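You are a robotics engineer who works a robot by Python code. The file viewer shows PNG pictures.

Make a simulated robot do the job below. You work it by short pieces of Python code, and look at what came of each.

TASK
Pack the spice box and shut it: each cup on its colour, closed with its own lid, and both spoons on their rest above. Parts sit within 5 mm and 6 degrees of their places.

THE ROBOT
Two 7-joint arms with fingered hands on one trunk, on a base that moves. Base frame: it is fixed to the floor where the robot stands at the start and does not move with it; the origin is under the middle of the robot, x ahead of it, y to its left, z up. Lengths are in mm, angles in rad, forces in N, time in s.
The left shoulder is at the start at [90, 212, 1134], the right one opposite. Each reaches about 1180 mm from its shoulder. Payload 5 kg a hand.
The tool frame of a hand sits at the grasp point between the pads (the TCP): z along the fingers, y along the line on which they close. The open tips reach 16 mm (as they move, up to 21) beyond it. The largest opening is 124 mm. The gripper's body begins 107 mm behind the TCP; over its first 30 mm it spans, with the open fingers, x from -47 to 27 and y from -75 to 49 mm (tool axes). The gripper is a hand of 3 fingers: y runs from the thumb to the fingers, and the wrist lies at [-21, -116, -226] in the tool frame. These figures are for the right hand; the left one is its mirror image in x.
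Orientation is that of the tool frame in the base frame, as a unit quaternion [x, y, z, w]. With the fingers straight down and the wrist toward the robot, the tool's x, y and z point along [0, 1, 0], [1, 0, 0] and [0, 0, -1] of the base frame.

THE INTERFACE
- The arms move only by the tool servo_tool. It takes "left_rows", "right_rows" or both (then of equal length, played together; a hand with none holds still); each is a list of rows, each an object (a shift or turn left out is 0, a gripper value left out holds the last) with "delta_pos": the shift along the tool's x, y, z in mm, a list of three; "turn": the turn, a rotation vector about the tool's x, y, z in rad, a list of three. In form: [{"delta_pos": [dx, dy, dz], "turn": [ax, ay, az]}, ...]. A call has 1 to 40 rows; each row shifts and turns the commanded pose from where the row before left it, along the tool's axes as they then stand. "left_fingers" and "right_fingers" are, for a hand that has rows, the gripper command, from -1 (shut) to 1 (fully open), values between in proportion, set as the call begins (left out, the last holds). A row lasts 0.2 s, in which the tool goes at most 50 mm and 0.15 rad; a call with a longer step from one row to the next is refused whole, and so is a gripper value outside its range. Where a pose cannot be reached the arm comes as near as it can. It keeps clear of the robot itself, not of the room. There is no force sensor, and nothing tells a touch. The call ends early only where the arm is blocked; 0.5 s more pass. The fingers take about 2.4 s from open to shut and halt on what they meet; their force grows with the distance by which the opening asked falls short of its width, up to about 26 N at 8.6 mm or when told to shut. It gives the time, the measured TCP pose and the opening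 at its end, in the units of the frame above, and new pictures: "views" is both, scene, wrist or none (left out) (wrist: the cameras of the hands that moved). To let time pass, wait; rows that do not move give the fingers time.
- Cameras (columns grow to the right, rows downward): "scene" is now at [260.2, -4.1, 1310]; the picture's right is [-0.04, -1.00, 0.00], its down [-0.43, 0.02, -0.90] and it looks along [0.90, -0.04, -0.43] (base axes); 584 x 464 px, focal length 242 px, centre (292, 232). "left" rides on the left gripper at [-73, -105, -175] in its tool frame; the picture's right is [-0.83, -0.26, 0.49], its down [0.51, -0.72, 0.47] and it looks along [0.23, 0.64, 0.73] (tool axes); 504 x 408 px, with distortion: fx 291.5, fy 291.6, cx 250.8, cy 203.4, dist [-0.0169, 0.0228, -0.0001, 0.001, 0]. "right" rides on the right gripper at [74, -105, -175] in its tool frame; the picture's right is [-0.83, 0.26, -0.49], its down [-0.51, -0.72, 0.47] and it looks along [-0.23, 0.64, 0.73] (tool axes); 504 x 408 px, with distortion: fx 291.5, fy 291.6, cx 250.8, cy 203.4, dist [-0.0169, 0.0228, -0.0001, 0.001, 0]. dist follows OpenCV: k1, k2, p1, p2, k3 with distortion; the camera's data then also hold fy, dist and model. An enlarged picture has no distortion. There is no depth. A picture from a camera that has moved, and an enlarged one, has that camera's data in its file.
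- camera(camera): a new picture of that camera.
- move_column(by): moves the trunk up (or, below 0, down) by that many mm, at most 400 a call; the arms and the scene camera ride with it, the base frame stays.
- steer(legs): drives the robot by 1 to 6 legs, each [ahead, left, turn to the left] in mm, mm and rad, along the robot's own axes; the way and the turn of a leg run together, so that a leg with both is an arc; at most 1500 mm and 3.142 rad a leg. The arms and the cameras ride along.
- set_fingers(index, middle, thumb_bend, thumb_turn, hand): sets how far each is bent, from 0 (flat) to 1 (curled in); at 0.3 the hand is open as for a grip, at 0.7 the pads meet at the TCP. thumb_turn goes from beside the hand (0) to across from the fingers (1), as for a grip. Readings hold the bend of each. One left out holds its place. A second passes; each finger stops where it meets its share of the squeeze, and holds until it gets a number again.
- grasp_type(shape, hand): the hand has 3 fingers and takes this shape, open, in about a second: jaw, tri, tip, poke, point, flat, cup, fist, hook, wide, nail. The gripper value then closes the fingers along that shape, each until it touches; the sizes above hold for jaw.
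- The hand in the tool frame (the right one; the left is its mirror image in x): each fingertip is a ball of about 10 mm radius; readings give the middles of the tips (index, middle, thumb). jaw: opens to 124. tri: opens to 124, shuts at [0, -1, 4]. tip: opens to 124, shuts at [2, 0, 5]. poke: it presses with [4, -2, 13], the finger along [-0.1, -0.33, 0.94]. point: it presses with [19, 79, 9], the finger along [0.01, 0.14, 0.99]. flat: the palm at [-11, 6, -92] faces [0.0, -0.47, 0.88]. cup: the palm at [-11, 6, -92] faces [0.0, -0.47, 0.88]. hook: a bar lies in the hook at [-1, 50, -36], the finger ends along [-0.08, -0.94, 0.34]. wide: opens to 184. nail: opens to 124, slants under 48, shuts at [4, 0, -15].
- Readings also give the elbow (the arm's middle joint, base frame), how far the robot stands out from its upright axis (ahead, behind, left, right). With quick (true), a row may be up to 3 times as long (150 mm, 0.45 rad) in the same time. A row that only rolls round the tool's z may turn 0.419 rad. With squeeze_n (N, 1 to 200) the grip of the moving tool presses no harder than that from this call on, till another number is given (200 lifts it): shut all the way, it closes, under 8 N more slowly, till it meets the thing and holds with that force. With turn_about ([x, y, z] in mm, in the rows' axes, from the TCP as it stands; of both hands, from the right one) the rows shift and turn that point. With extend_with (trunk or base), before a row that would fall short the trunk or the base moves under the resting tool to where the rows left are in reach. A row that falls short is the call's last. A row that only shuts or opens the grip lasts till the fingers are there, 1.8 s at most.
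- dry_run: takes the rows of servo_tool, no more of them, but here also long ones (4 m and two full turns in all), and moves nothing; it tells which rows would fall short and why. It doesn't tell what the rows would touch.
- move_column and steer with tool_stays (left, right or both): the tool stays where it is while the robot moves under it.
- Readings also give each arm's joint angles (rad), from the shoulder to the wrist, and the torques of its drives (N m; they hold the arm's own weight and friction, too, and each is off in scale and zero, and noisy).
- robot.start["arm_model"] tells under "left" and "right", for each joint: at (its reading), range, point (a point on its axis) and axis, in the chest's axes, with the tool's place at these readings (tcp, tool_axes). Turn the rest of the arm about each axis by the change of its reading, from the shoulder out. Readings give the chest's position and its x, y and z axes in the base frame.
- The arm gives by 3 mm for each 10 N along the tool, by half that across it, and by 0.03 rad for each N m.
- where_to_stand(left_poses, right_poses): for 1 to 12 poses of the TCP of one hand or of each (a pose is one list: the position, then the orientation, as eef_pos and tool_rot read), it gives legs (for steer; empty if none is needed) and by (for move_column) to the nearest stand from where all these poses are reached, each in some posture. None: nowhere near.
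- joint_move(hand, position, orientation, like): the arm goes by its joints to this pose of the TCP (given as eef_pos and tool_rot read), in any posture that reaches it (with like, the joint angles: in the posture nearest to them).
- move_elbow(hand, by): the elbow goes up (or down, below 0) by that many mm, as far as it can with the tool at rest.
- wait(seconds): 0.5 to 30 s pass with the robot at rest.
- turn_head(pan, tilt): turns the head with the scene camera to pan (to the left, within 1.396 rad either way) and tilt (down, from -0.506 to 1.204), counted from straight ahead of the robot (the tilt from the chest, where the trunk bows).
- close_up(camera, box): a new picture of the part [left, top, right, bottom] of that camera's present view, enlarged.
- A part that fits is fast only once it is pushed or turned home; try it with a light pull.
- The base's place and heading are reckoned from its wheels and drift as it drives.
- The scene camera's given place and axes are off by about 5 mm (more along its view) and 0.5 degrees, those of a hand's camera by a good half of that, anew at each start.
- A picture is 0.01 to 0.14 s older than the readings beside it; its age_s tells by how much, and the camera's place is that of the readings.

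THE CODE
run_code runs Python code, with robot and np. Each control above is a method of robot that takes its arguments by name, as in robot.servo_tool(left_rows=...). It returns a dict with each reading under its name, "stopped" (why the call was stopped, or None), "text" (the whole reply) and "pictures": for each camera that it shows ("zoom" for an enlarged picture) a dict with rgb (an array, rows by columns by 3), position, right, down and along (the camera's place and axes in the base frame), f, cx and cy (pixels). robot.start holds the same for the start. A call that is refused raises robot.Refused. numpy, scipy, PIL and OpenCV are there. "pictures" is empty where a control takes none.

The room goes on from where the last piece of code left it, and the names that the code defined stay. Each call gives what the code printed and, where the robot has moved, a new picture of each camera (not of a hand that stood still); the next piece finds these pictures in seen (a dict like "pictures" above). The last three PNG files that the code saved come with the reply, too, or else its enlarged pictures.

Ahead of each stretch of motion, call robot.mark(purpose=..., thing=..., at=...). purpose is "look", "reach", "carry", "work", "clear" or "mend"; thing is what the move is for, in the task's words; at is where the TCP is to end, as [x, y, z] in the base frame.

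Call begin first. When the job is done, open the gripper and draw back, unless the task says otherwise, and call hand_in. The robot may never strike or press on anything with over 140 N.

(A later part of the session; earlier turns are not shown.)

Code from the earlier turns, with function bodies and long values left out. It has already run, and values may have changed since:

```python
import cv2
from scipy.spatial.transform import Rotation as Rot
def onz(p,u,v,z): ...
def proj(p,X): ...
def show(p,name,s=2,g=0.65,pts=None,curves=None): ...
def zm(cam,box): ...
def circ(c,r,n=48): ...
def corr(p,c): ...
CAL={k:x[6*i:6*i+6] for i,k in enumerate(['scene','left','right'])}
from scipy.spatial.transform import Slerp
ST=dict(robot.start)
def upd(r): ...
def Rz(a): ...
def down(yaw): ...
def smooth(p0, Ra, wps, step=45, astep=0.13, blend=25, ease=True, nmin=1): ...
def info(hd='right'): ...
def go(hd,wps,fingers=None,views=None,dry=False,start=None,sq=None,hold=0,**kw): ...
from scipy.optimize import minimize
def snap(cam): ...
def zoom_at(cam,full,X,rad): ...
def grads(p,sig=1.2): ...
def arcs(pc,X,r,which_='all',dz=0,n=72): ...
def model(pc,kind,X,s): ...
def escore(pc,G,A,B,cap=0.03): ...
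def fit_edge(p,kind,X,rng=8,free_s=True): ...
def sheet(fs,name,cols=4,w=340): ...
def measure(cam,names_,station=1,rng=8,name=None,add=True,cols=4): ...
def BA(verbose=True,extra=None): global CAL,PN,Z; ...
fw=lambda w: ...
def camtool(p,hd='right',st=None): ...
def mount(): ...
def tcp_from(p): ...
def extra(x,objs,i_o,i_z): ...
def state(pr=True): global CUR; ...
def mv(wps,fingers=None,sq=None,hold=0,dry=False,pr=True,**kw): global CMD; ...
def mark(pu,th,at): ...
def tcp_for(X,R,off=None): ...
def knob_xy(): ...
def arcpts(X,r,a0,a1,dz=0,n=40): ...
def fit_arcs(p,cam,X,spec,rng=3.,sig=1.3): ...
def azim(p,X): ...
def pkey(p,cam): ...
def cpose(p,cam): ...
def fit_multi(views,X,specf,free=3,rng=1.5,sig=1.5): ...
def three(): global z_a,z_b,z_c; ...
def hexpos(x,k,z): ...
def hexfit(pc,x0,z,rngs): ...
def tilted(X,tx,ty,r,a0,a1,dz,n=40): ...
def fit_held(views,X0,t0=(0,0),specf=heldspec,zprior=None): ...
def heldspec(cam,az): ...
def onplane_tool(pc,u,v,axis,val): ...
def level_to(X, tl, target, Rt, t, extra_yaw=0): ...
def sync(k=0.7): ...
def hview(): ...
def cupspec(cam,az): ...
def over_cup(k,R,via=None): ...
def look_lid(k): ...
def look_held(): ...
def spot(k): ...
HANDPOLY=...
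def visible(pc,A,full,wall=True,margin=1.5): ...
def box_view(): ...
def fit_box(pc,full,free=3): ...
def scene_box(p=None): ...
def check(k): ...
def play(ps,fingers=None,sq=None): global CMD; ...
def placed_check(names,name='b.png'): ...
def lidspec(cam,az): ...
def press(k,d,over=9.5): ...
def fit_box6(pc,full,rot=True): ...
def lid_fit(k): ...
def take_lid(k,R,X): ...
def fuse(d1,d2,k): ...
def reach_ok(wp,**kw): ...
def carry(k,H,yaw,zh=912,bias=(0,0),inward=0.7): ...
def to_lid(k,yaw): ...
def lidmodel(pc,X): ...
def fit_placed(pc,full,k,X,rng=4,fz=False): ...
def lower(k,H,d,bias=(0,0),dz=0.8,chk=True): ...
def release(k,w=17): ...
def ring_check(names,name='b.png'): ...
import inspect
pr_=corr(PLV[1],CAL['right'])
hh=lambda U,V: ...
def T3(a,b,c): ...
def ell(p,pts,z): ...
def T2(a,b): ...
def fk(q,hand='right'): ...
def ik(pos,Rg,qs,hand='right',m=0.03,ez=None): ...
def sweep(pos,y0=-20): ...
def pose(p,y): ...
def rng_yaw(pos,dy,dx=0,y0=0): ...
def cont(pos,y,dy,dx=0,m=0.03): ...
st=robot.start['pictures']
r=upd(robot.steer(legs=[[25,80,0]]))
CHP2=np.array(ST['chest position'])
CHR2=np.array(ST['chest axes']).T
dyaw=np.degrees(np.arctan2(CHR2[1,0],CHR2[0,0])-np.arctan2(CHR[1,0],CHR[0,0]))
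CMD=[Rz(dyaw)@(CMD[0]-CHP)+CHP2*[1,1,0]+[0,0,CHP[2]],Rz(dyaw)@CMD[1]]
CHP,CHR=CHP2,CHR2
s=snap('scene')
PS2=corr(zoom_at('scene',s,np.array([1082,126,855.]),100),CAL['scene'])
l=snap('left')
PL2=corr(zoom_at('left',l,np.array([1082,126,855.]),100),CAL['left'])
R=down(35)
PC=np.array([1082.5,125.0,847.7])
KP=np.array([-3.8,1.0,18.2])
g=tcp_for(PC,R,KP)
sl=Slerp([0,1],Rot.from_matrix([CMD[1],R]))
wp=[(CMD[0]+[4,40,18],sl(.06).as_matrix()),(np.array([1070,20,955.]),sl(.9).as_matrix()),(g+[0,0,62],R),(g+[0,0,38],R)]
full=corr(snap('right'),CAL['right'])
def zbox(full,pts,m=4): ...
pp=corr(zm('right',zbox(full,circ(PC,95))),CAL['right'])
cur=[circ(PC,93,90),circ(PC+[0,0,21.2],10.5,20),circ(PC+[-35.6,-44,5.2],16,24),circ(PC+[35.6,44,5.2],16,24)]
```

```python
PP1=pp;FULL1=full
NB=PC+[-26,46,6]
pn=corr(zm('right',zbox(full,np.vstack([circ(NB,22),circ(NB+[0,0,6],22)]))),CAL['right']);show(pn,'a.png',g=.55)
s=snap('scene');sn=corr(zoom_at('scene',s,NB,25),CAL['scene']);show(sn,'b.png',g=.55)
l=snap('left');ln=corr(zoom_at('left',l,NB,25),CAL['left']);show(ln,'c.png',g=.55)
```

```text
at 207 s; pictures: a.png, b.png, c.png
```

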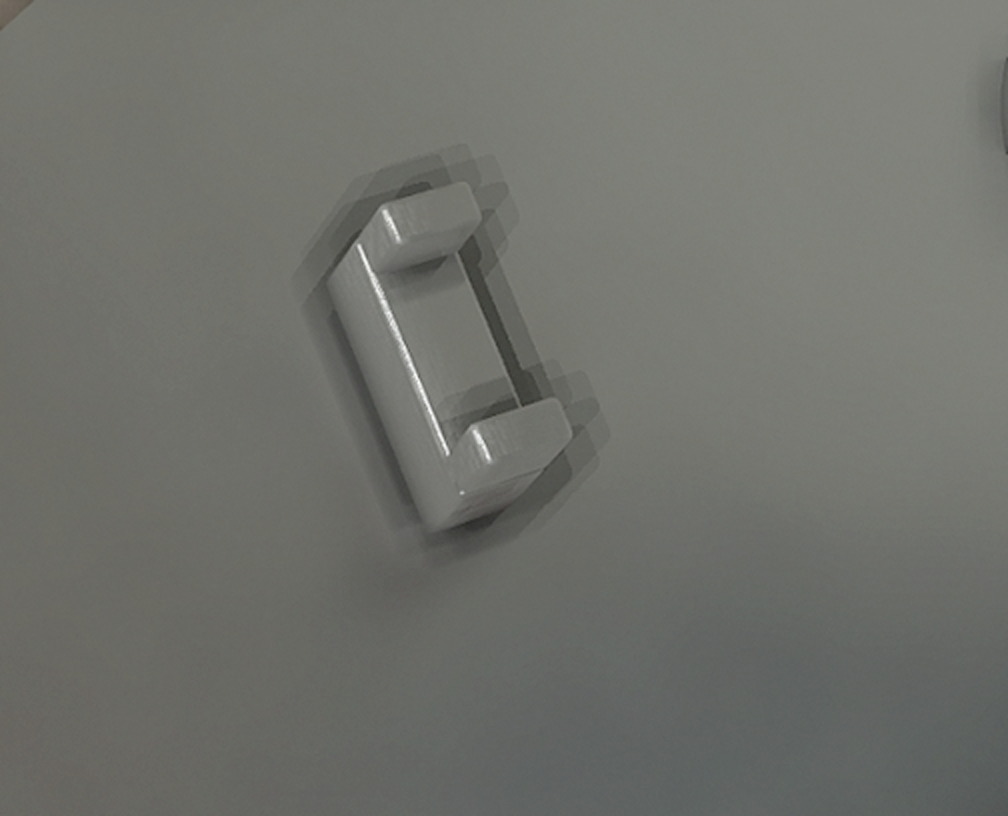

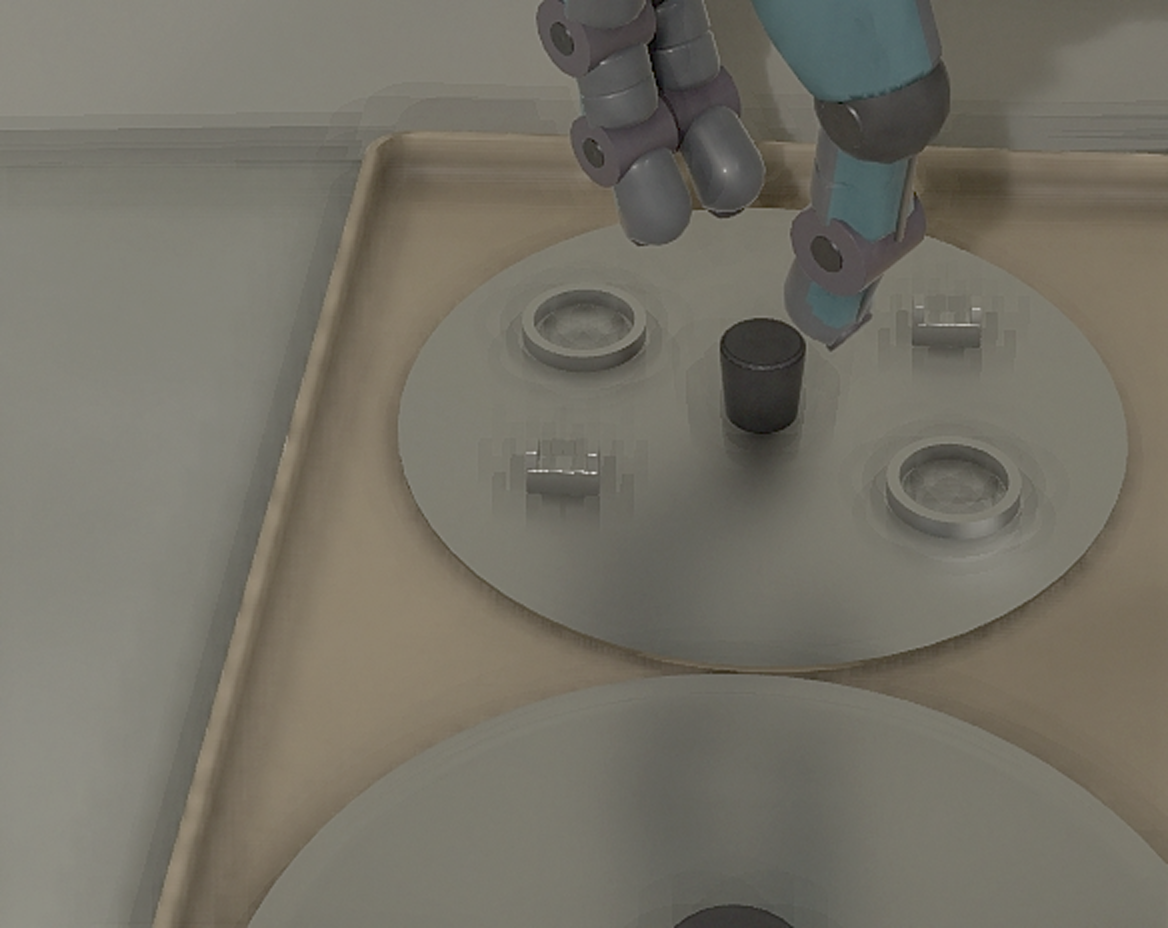

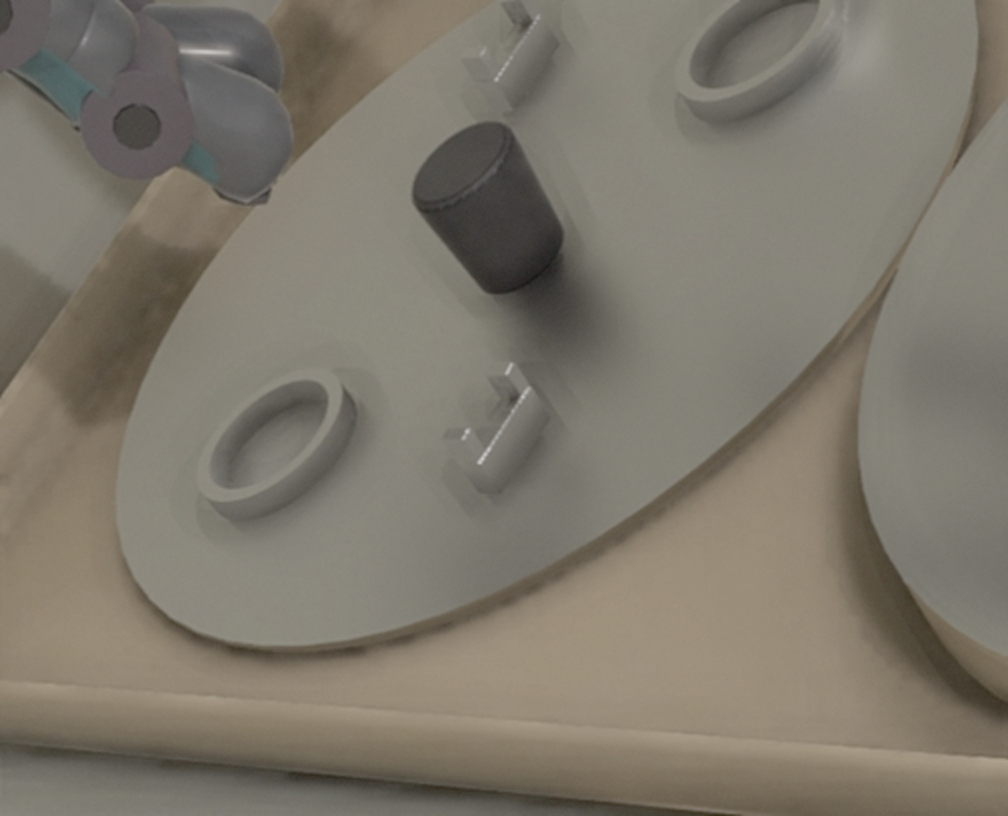

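```python
def nohand(full,A,m=-2):
    q=proj(full,A);return np.array([cv2.pointPolygonTest(HANDPOLY,(float(a),float(b)),True)<m for a,b in q])
def inpic(pc,A):
    q=proj(pc,A);Hh,W=pc['rgb'].shape[:2];return (q[:,0]>3)&(q[:,0]<W-4)&(q[:,1]>3)&(q[:,1]<Hh-4)
# params: RP, a,b (ring B centre), ro, ri, hr, kr, kh
def pmodel(m,az):
    RP,a,b,ro,ri,hr,kr,kh=m;L=[arcpts([0,0,0],RP,az+60,az+300,0,90),arcpts([0,0,0],RP,az-60,az+60,0,30)]
    for sg in(1,-1):
        c=[sg*a,sg*b,0];L+=[arcpts(c,ro,0,350,hr,30),arcpts(c,ri,0,350,hr,30),arcpts(c,ro,az-70,az+70,0,14)]
    L+=[arcpts([0,0,0],kr,az+90,az+270,kh,20)]
    return np.vstack([a for a,b in L]),np.vstack([b for a,b in L])
m0=np.array([93,35.6,44,17,13.6,5,10.5,21.2])
V=[(PP1,FULL1),(PS2,None),(PL2,None),(pr_,None)]
VV=[]
for pc,fl in V:
    az=azim(pc,PC);A,B=pmodel(m0,az);ok=inpic(pc,A+PC)
    if fl is not None: ok&=nohand(fl,A+PC,-5)
    VV.append((pc,az,ok,{s:grads(pc,s) for s in(2.,1.)}))
def f(x,sig):
    e=0
    for i,(pc,az,ok,G) in enumerate(VV):
        A,B=pmodel(m0+x[:8],az);c=PC+x[8+3*i:11+3*i];e-=escore(pc,G[sig],A[ok]+c,B[ok]+c)
        e+=2e-4*x[10+3*i]**2
    return e
x=np.zeros(20)
for sig in(2.,1.,1.):
    x=minimize(f,x,args=(sig,),method='Powell',options=dict(xtol=.01,ftol=1e-6,direc=.3*np.eye(20))).x
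PM=m0+x[:8];print(PM,x[8:].reshape(-1,3))
PCh=PC+x[8:11]
A,B=pmodel(PM,VV[0][1]);show(PP1,'a.png',g=.5,curves=[A[VV[0][2]]+PCh])
A,B=pmodel(PM,VV[1][1]);show(PS2,'b.png',g=.5,curves=[A[VV[1][2]]+PC+x[11:14]])
for n,pts,z in [('foot',[(328,280),(438,531)],0),('saddle6',[(360,245),(462,492),(460,254),(521,403)],6),('saddle7',[(360,245),(462,492)],7),('post10',[(385,205),(465,183),(481,216),(400,243),(476,428),(555,398),(572,432),(490,463)],10.5)]:
    print(n,[np.round(onz(pn,*hh(*q),PCh[2]+z)[:2]-PCh[:2],1).tolist() for q in pts])
```

```text
[92.98  35.52  44.172 16.494 13.389  5.061 10.569 21.466] [[-0.176 -0.41  -0.924]
 [-0.449 -0.395  0.457]
 [-1.255  0.365  1.02 ]
 [ 0.018  0.524 -0.585]]
foot [[-28.5, 60.5], [-30.2, 42.7]]
saddle6 [[-28.2, 60.3], [-30.2, 43.2], [-22.7, 57.2], [-24.0, 46.7]]
saddle7 [[-28.6, 60.0], [-30.6, 43.0]]
post10 [[-27.5, 60.9], [-22.2, 60.2], [-22.3, 57.8], [-27.9, 58.3], [-29.4, 45.6], [-24.0, 45.2], [-24.1, 42.8], [-29.7, 43.3]]
at 207 s; pictures: a.png, b.png
```

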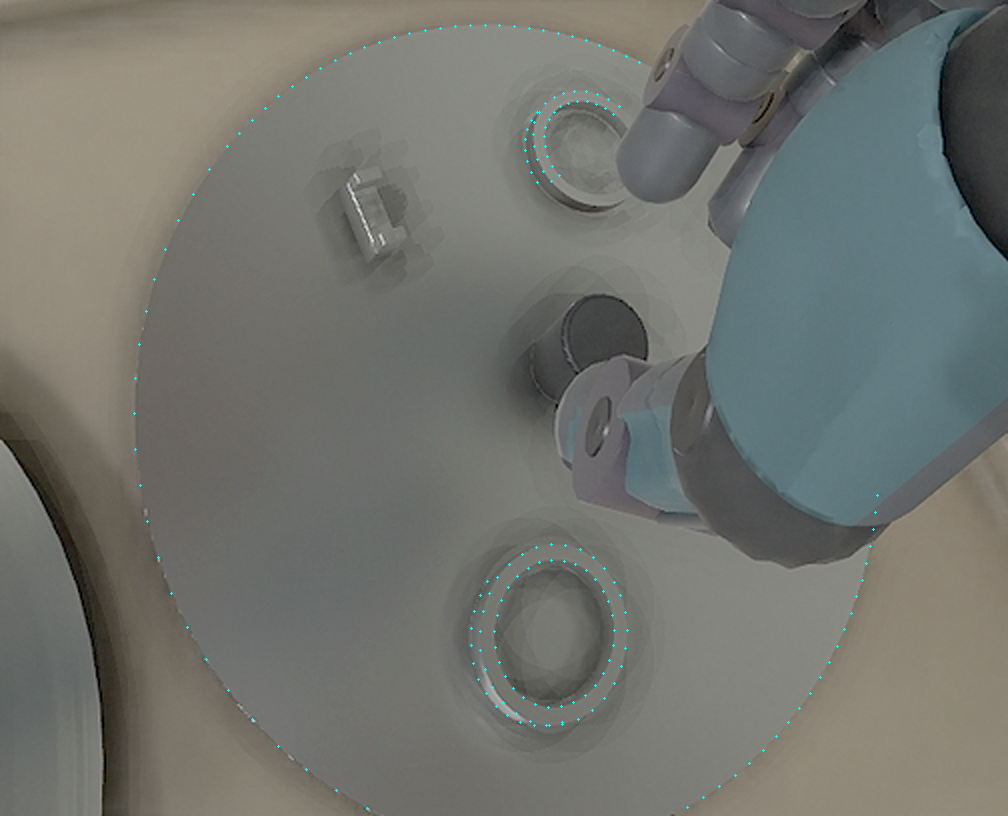

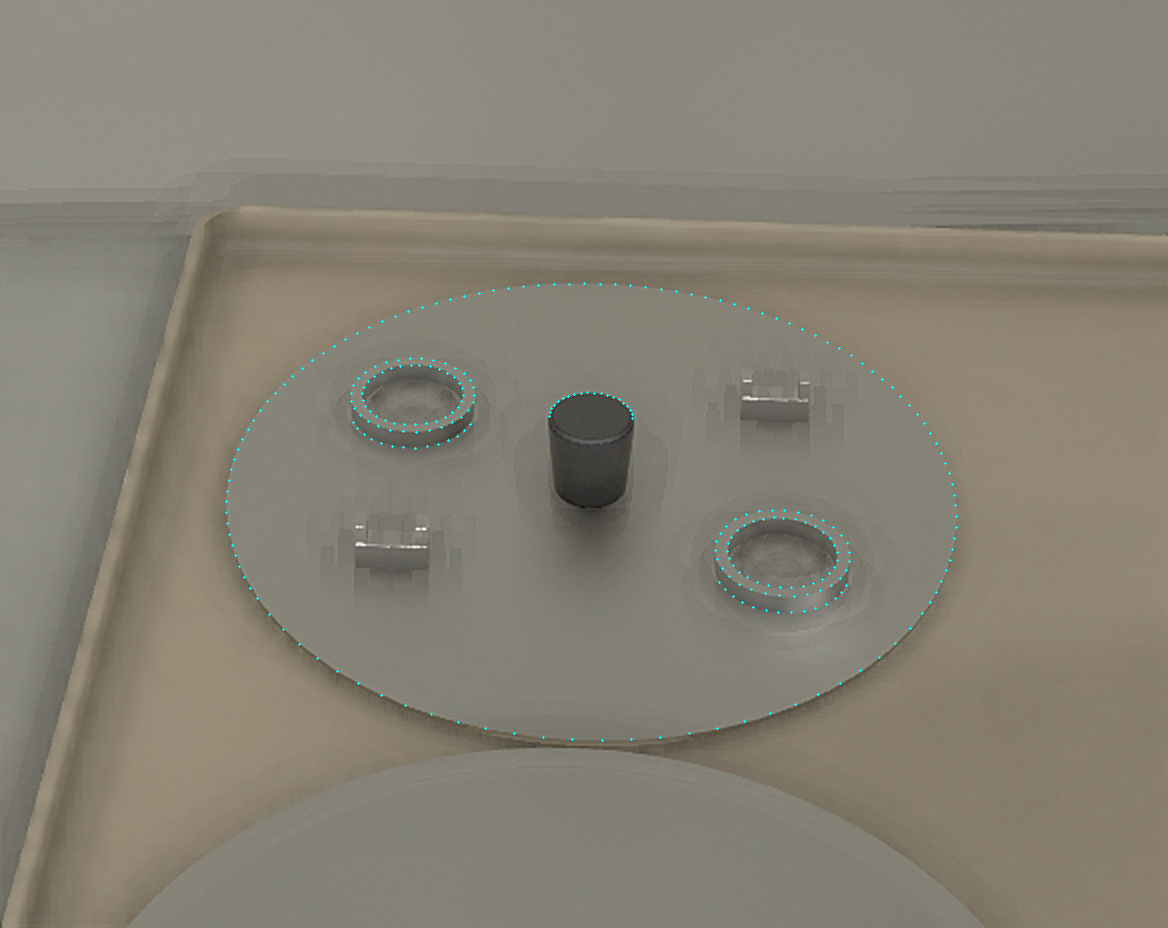

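```python
t,Rt=tcp_from(CUR);R=CMD[1]
g=CMD[0]+(tcp_for(PCh,Rt,KP)-t);print(g);g[2]=864.4
g[:2]=.6*g[:2]+.4*(tcp_for(PC,R,KP)[:2]+[.5,-.3])
mark('reach','spoon rest',g)
mv([(g+[0,0,14],R),(g,R)],step=10,blend=3)
print(ST['right_fingertips'])
show(hview(),'a.png',g=.5)
l=snap('left');show(zoom_at('left',l,PC+[0,0,15],35),'b.png',g=.5)
s=snap('scene');show(zoom_at('scene',s,PC+[0,0,15],35),'c.png',g=.5)
```

```text
[1079.649  126.259  863.505]
cmd [1079.79   126.651  864.4  ] cam-cmd [-0.581  1.687  0.293] read-cmd [-0.19   0.849  1.1  ] rot err [-0.157 -0.206 -0.146] w 36.8 elbow [710.1, -284.4, 1188.7] t 208.9
[[8.7, 27.2, 3.9], [-16.4, 28.7, 4.7], [0.1, -28.7, 3.2]]
at 209 s; pictures: scene, right, a.png, b.png, c.png
```

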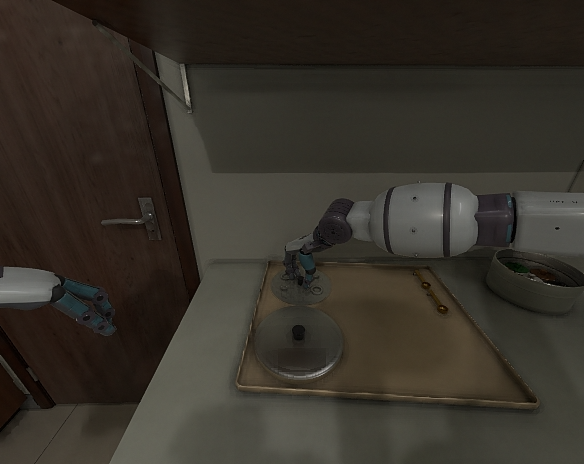

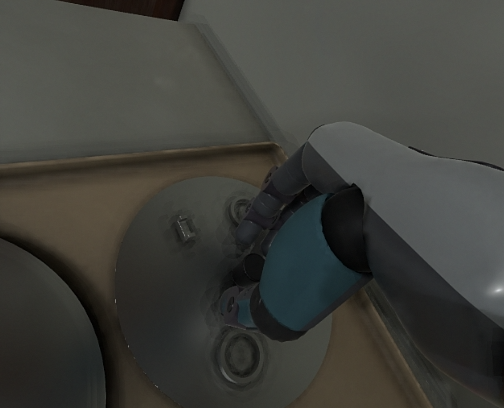

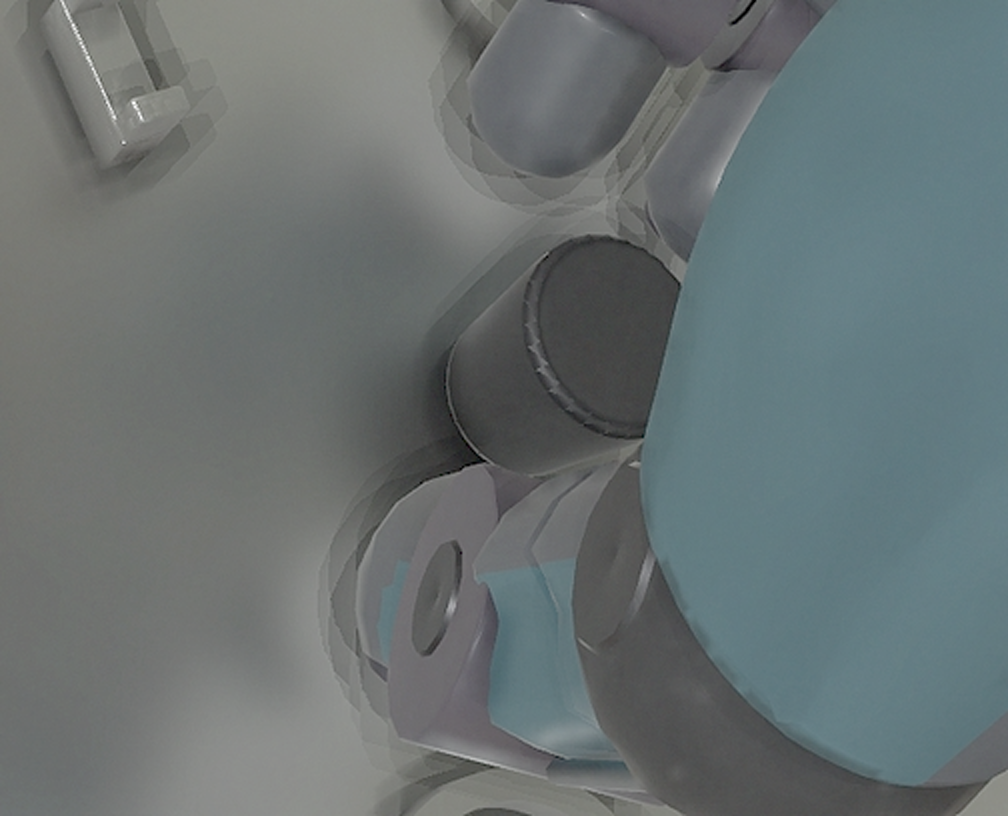

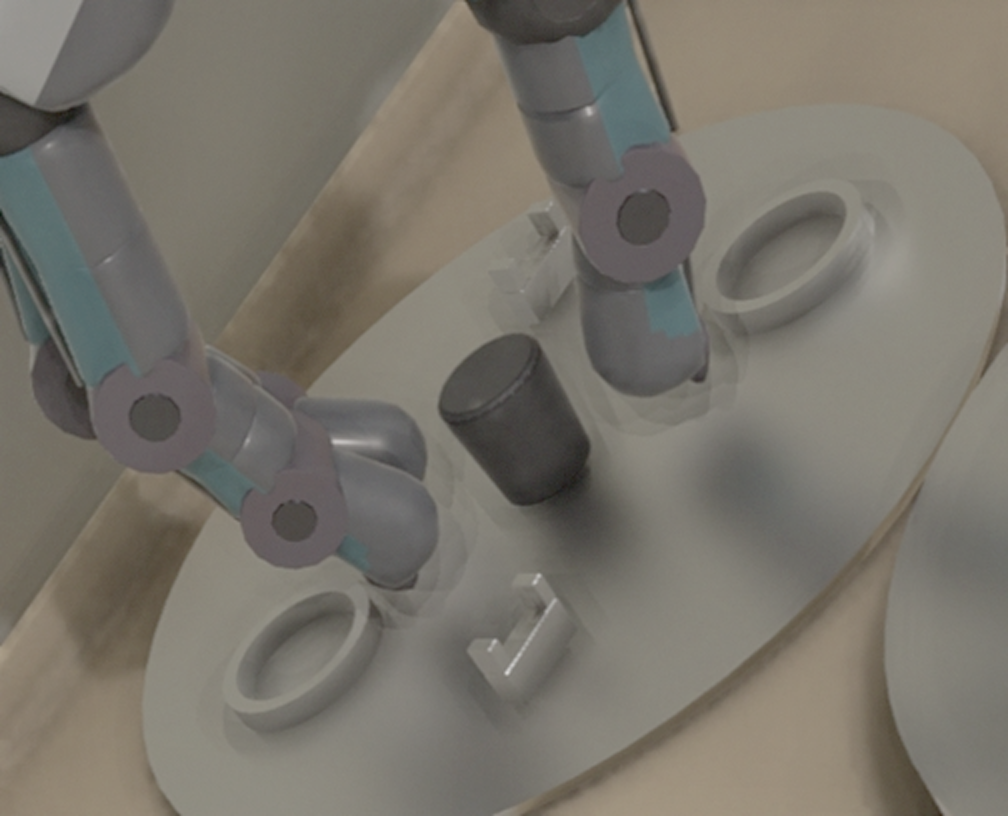

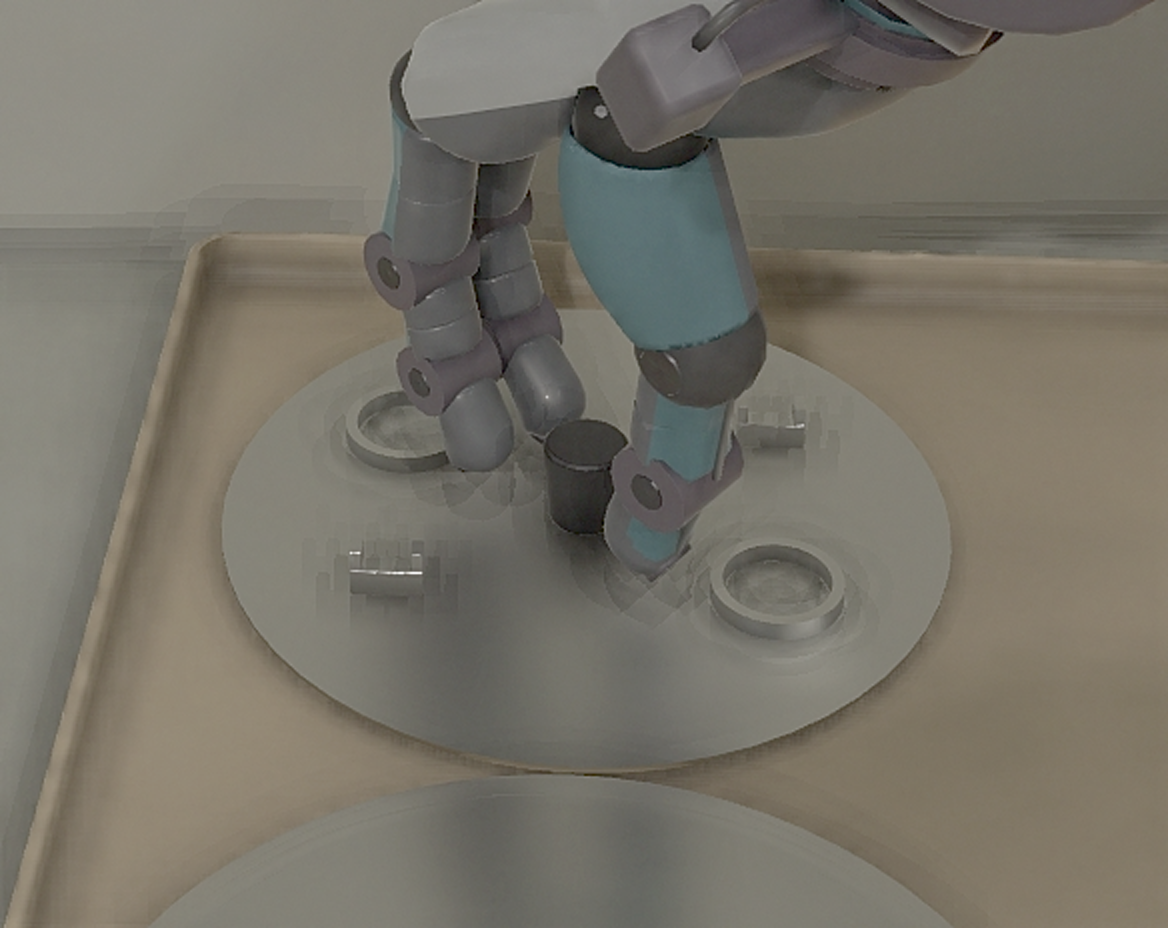

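```python
def plate_view(X):
    full=corr(snap('right'),CAL['right']);return corr(zm('right',zbox(full,circ(X,96))),CAL['right']),full
def fit_plate(views,X,rot=0,tilt=True,rng=1.5,extra=None,sigs=(3.,1.1),n=4,zs=2.):
    VV=[];X=np.array(X,float);Q0=Rz(rot)
    for pc,fl in views:
        A,B=pmodel(PM,azim(pc,X)-rot);A=A@Q0.T;B=B@Q0.T;ok=inpic(pc,A+X)
        if fl is not None: ok&=nohand(fl,A+X,-4)
        if extra is not None: ok&=extra(pc,A+X)
        VV.append((pc,A[ok],B[ok],{s:grads(pc,s) for s in sigs}))
    T=lambda x,A:Rot.from_rotvec(x[3:]/80).apply(A)+X+x[:3]
    ts=4. if tilt else .15
    pri=lambda x:1e-3*((x[2]/zs)**2+(x[3]/ts)**2+(x[4]/ts)**2+(x[5]/6)**2)
    rs=np.random.RandomState(0);best=None
    for it in range(n):
        x=rs.randn(6)*rng*(it>0)*np.array([1,1,.5,tilt,tilt,1])
        for sig in sigs:
            o=minimize(lambda x:-sum(escore(pc,G[sig],T(x,A),T(x,B)) for pc,A,B,G in VV)/len(VV)+pri(x),x,method='Nelder-Mead',options=dict(initial_simplex=np.vstack([x,x+.6*np.eye(6)]),xatol=.02,fatol=1e-6,maxiter=2000));x=o.x
        if best is None or o.fun<best.fun: best=o
    x=best.x;return X+x[:3],x[3:5]/80,rot+np.degrees(x[5]/80),[T(x,v[1]) for v in VV],best.fun
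g=CMD[0].copy();R=CMD[1]
mark('reach','spoon rest',g)
play([(g,R)]*2,fingers=-1,sq=20);print(ST['right_fingertips'],knob_xy())
cc,rad=knob_xy()
if 16<rad<21.5:
    mark('carry','spoon rest',[1014,-540,922])
    play([(g+[0,0,h],R) for h in(1,3,7,14,24,36,46,52)]);print(ST['right_fingertips'],knob_xy(),ST['right_joint torques'])
    t,Rt=tcp_from(CUR);X0=t+Rt@KP
    pv=plate_view(X0);X,tl,pr,A,sc=fit_plate([pv],X0);print(X,np.degrees(tl),pr,Rt.T@(X-t),sc)
    show(pv[0],'a.png',g=.5,curves=A)
    s=snap('scene');p2=corr(zoom_at('scene',s,X,100),CAL['scene']);show(p2,'b.png',g=.5,curves=A)
```

```text
cmd [1079.79   126.651  864.4  ] cam-cmd [-0.8    1.777  0.386] read-cmd [-0.39   0.949  1.3  ] rot err [-0.145 -0.197 -0.159] w 11.8 elbow [710.1, -284.4, 1188.7] t 210.6
[[9.0, 10.9, 6.0], [-15.4, 15.7, 4.4], [-0.2, -22.4, 4.1]] (array([-6.363, -2.777]), np.float64(20.568360784699845))
cmd [1079.79   126.651  916.4  ] cam-cmd [-1.407  1.578  0.624] read-cmd [-1.29   0.849 -0.1  ] rot err [-0.124 -0.128 -0.181] w 8.2 elbow [708.7, -285.1, 1210.0] t 212.6
[[9.5, 2.5, 1.7], [-17.2, 15.4, 6.1], [1.3, -14.9, 1.6]] (array([-8.097,  0.16 ]), np.float64(17.751465083756365)) [42.62, 2.62, 22.12, -1.98, -0.09, 0.97, 0.59]
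[1082.999  122.069  897.888] [1.67  5.452] -4.438010524683968 [-7.634  0.261 19.16 ] -0.20343086611615072
at 213 s; pictures: scene, right, a.png, b.png
```

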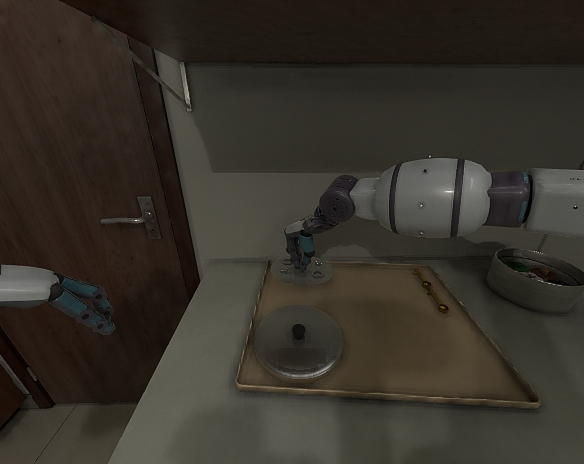

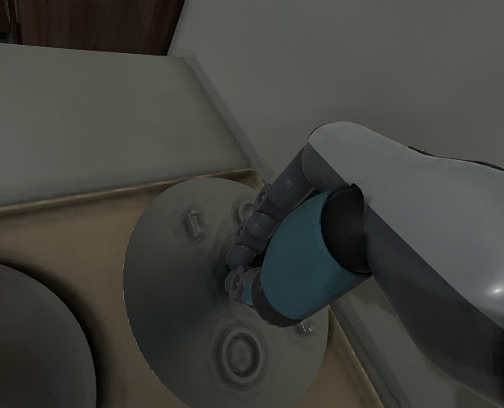

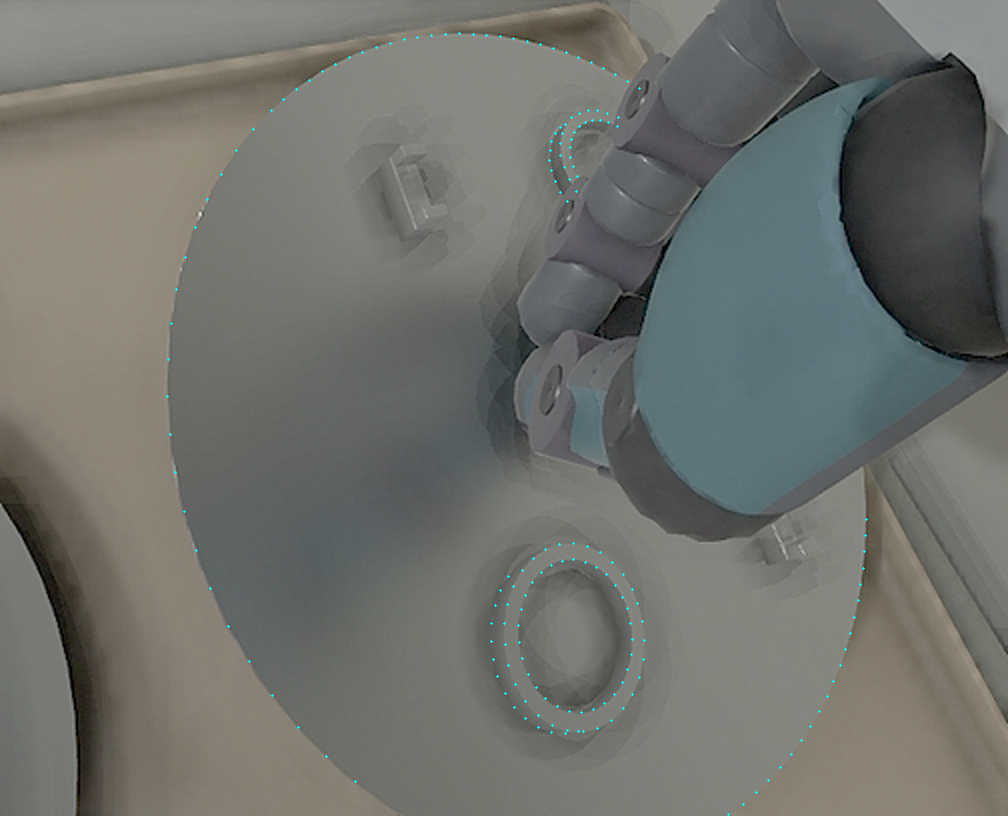

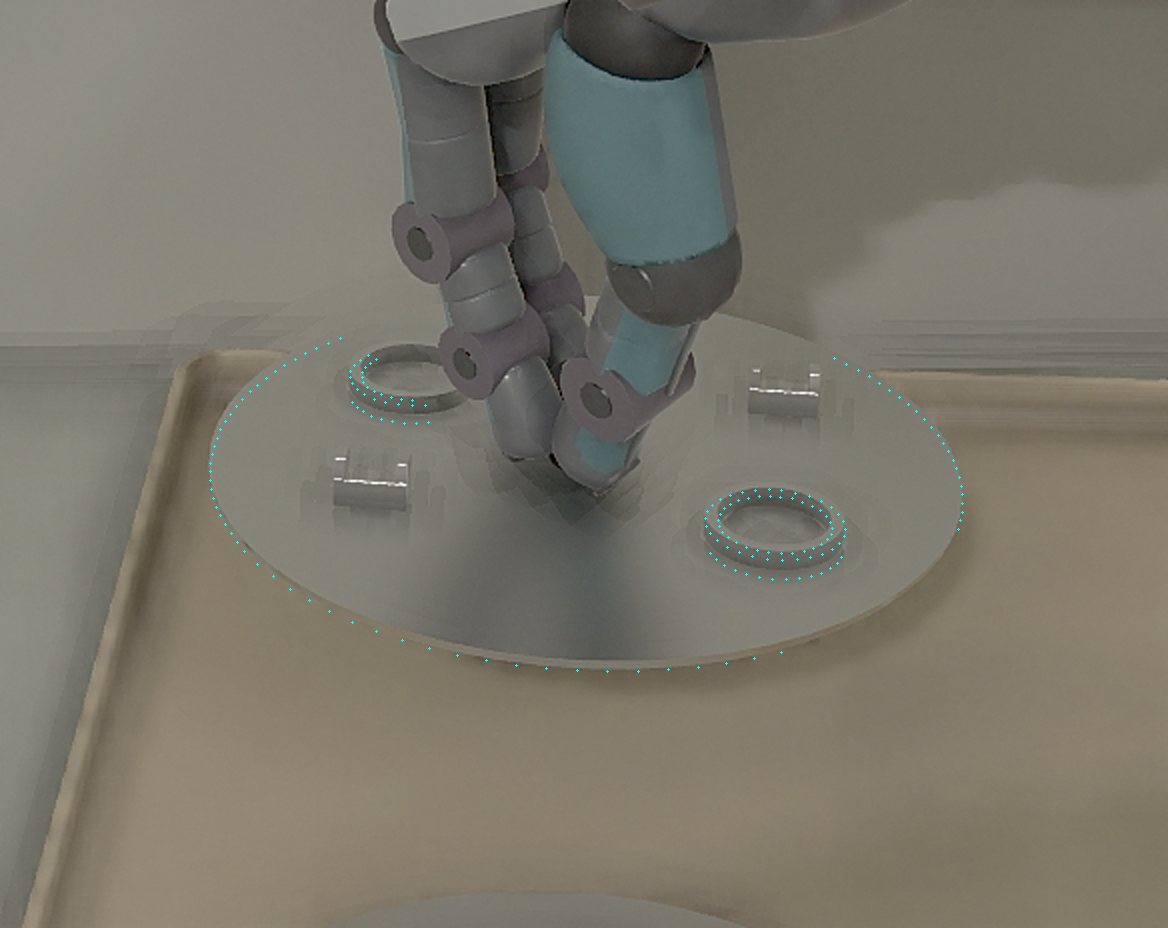

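```python
l=snap('left');p3=corr(zoom_at('left',l,X,100),CAL['left'])
for n,v in(('scene',[(p2,None)]),('left',[(p3,None)]),('all',[pv,(p2,None),(p3,None)])):
    # start from the tilted pose
    def fp(views,X,tl,rot,**k):
        global pmodel
        pm0=pmodel;Q=Rz(-rot)@Rot.from_rotvec([*tl,0]).as_matrix()@Rz(rot)
        pmodel=lambda m,az:tuple(a@Q.T for a in pm0(m,az))
        try: X2,t2,r2,A2,sc=fit_plate(views,X,rot,**k)
        finally: pmodel=pm0
        return X2,tl+t2,r2,A2,sc
    o=fp(v,X,tl,pr);print(n,o[0],np.degrees(o[1]),o[2],o[4])
show(p3,'a.png',g=.5,curves=[o[3][2]]);show(p2,'b.png',g=.5,curves=[o[3][1]]);show(pv[0],'c.png',g=.5,curves=[o[3][0]])
```

```text
scene [1083.972  122.24   899.896] [2.168 5.462] -4.560854047701148 -0.1705776395905097
left [1087.908  118.319  899.103] [0.693 4.721] -5.532816468612674 -0.15213798450362195
all [1082.267  121.407  900.866] [0.859 5.771] -6.5128803856165 -0.1490123772071065
at 213 s; pictures: a.png, b.png, c.png
```

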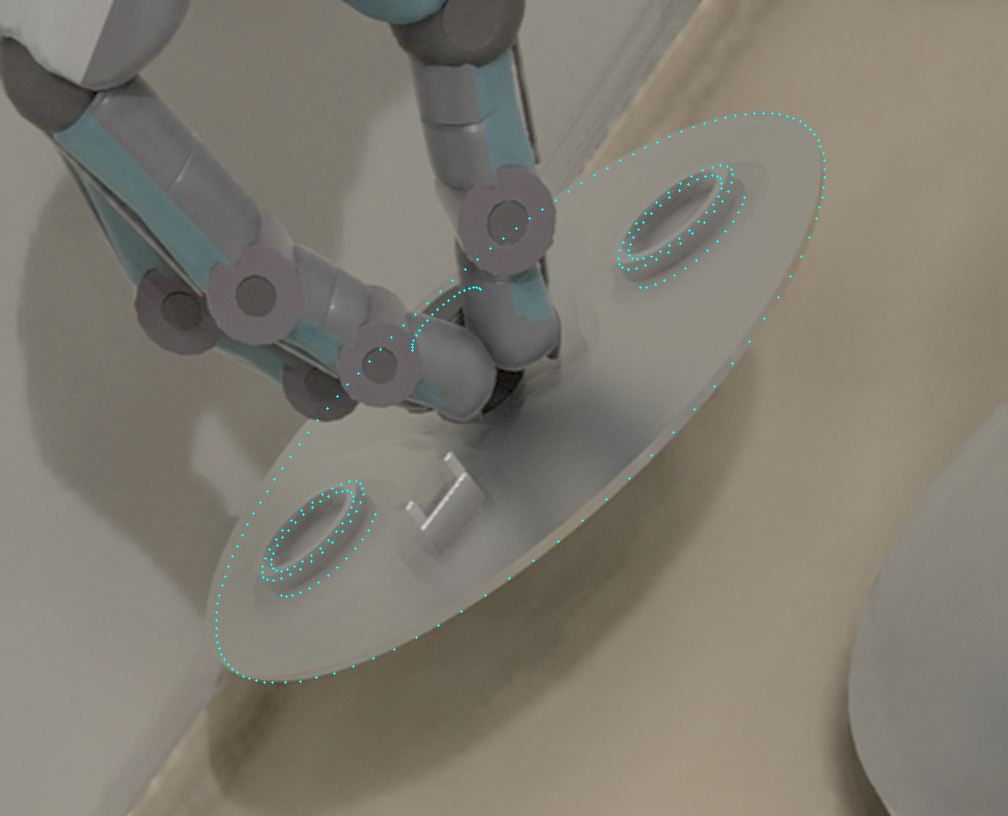

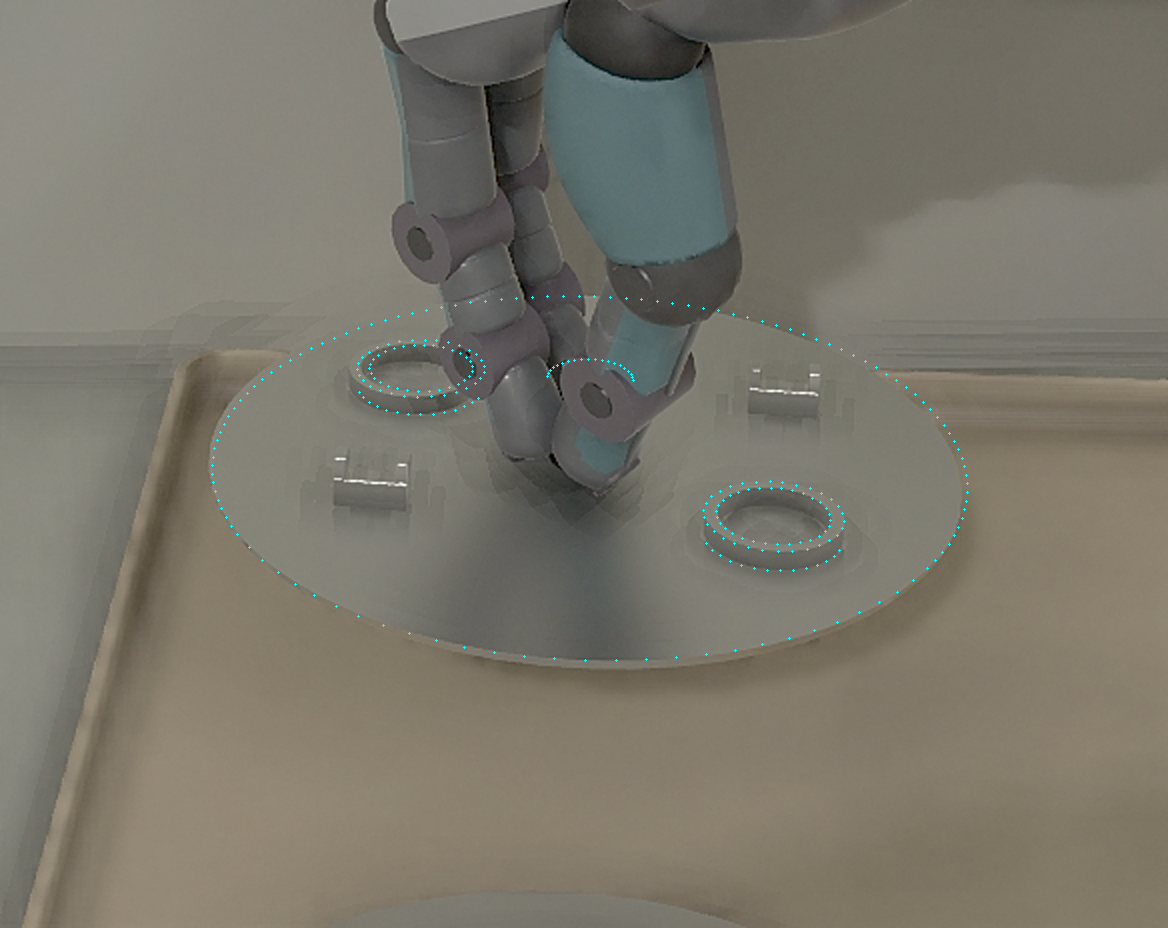

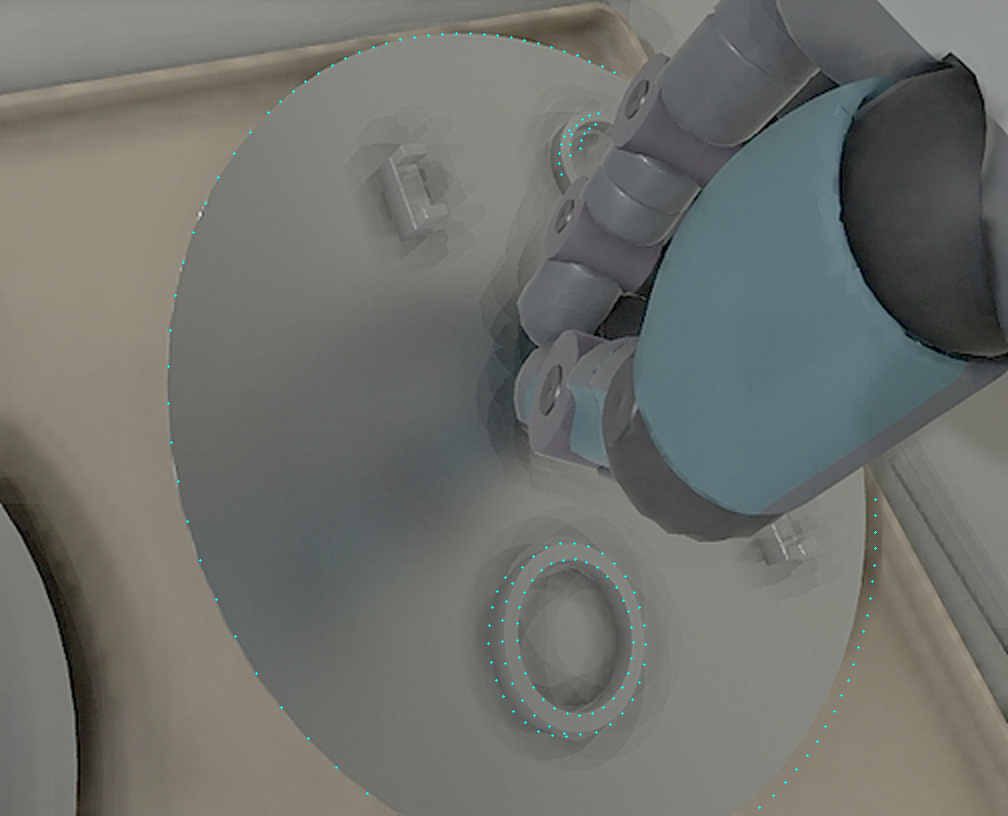

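```python
BC=np.array([1013.9,-539.9,0.])
tl=np.radians([1.7,5.4]);X=np.array([1083.0,122.0,898.6]);pr=-4.5
g,Rn=level_to(X,tl,BC+[0,0,944],Rt,t,extra_yaw=-38.3-pr)
print(g)
sl=Slerp([0,1],Rot.from_matrix([CMD[1],Rn]))
a=CMD[0]+[-8,-60,50];b=g+[8,150,22]
wp=[(a,sl(.15).as_matrix()),(b,sl(.95).as_matrix()),(g+[0,0,20],Rn),(g,Rn)]
assert reach_ok(wp+[(g-[0,0,42],Rn)],step=30,blend=25)
mark('carry','spoon rest',g-[0,0,39])
OFFP=Rt.T@(X-t)
mv(wp,step=30,blend=25)
print(ST['right_fingertips'],knob_xy(),ST['stands out'])
t,Rt=tcp_from(CUR);X0=t+Rt@OFFP
pv=plate_view(X0);X,tl,pr,A,sc=fit_plate([pv],X0,-38.3);print(X,np.degrees(tl),pr,Rt.T@(X-t),sc)
show(pv[0],'a.png',g=.5,curves=A+[circ(BC+[0,0,930.3],96.4,90)])
s=snap('scene');p2=corr(zoom_at('scene',s,X-[0,0,20],85),CAL['scene']);show(p2,'b.png',g=.5,curves=[circ(X,93,90),circ(BC+[0,0,930.3],96.4,90)])
```

```text
[1013.782 -532.34   961.095]
cmd [1013.782 -532.34   961.095] cam-cmd [-2.14  -0.793  0.478] read-cmd [-1.482  1.64   0.905] rot err [-0.489  0.012  0.131] w 6.6 elbow [443.1, -484.5, 1169.9] t 218.2
[[8.5, 2.9, 2.8], [-17.2, 15.4, 6.1], [0.3, -14.3, 2.7]] (array([-8.566,  0.482]), np.float64(17.236681291518355)) [853.0, 289.0, 774.0, 796.0]
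[1013.338 -542.861  943.063] [-0.355 -0.546] -37.99425492971442 [-8.119  0.335 19.341] -0.18563560484411593
at 218 s; pictures: scene, right, a.png, b.png
```

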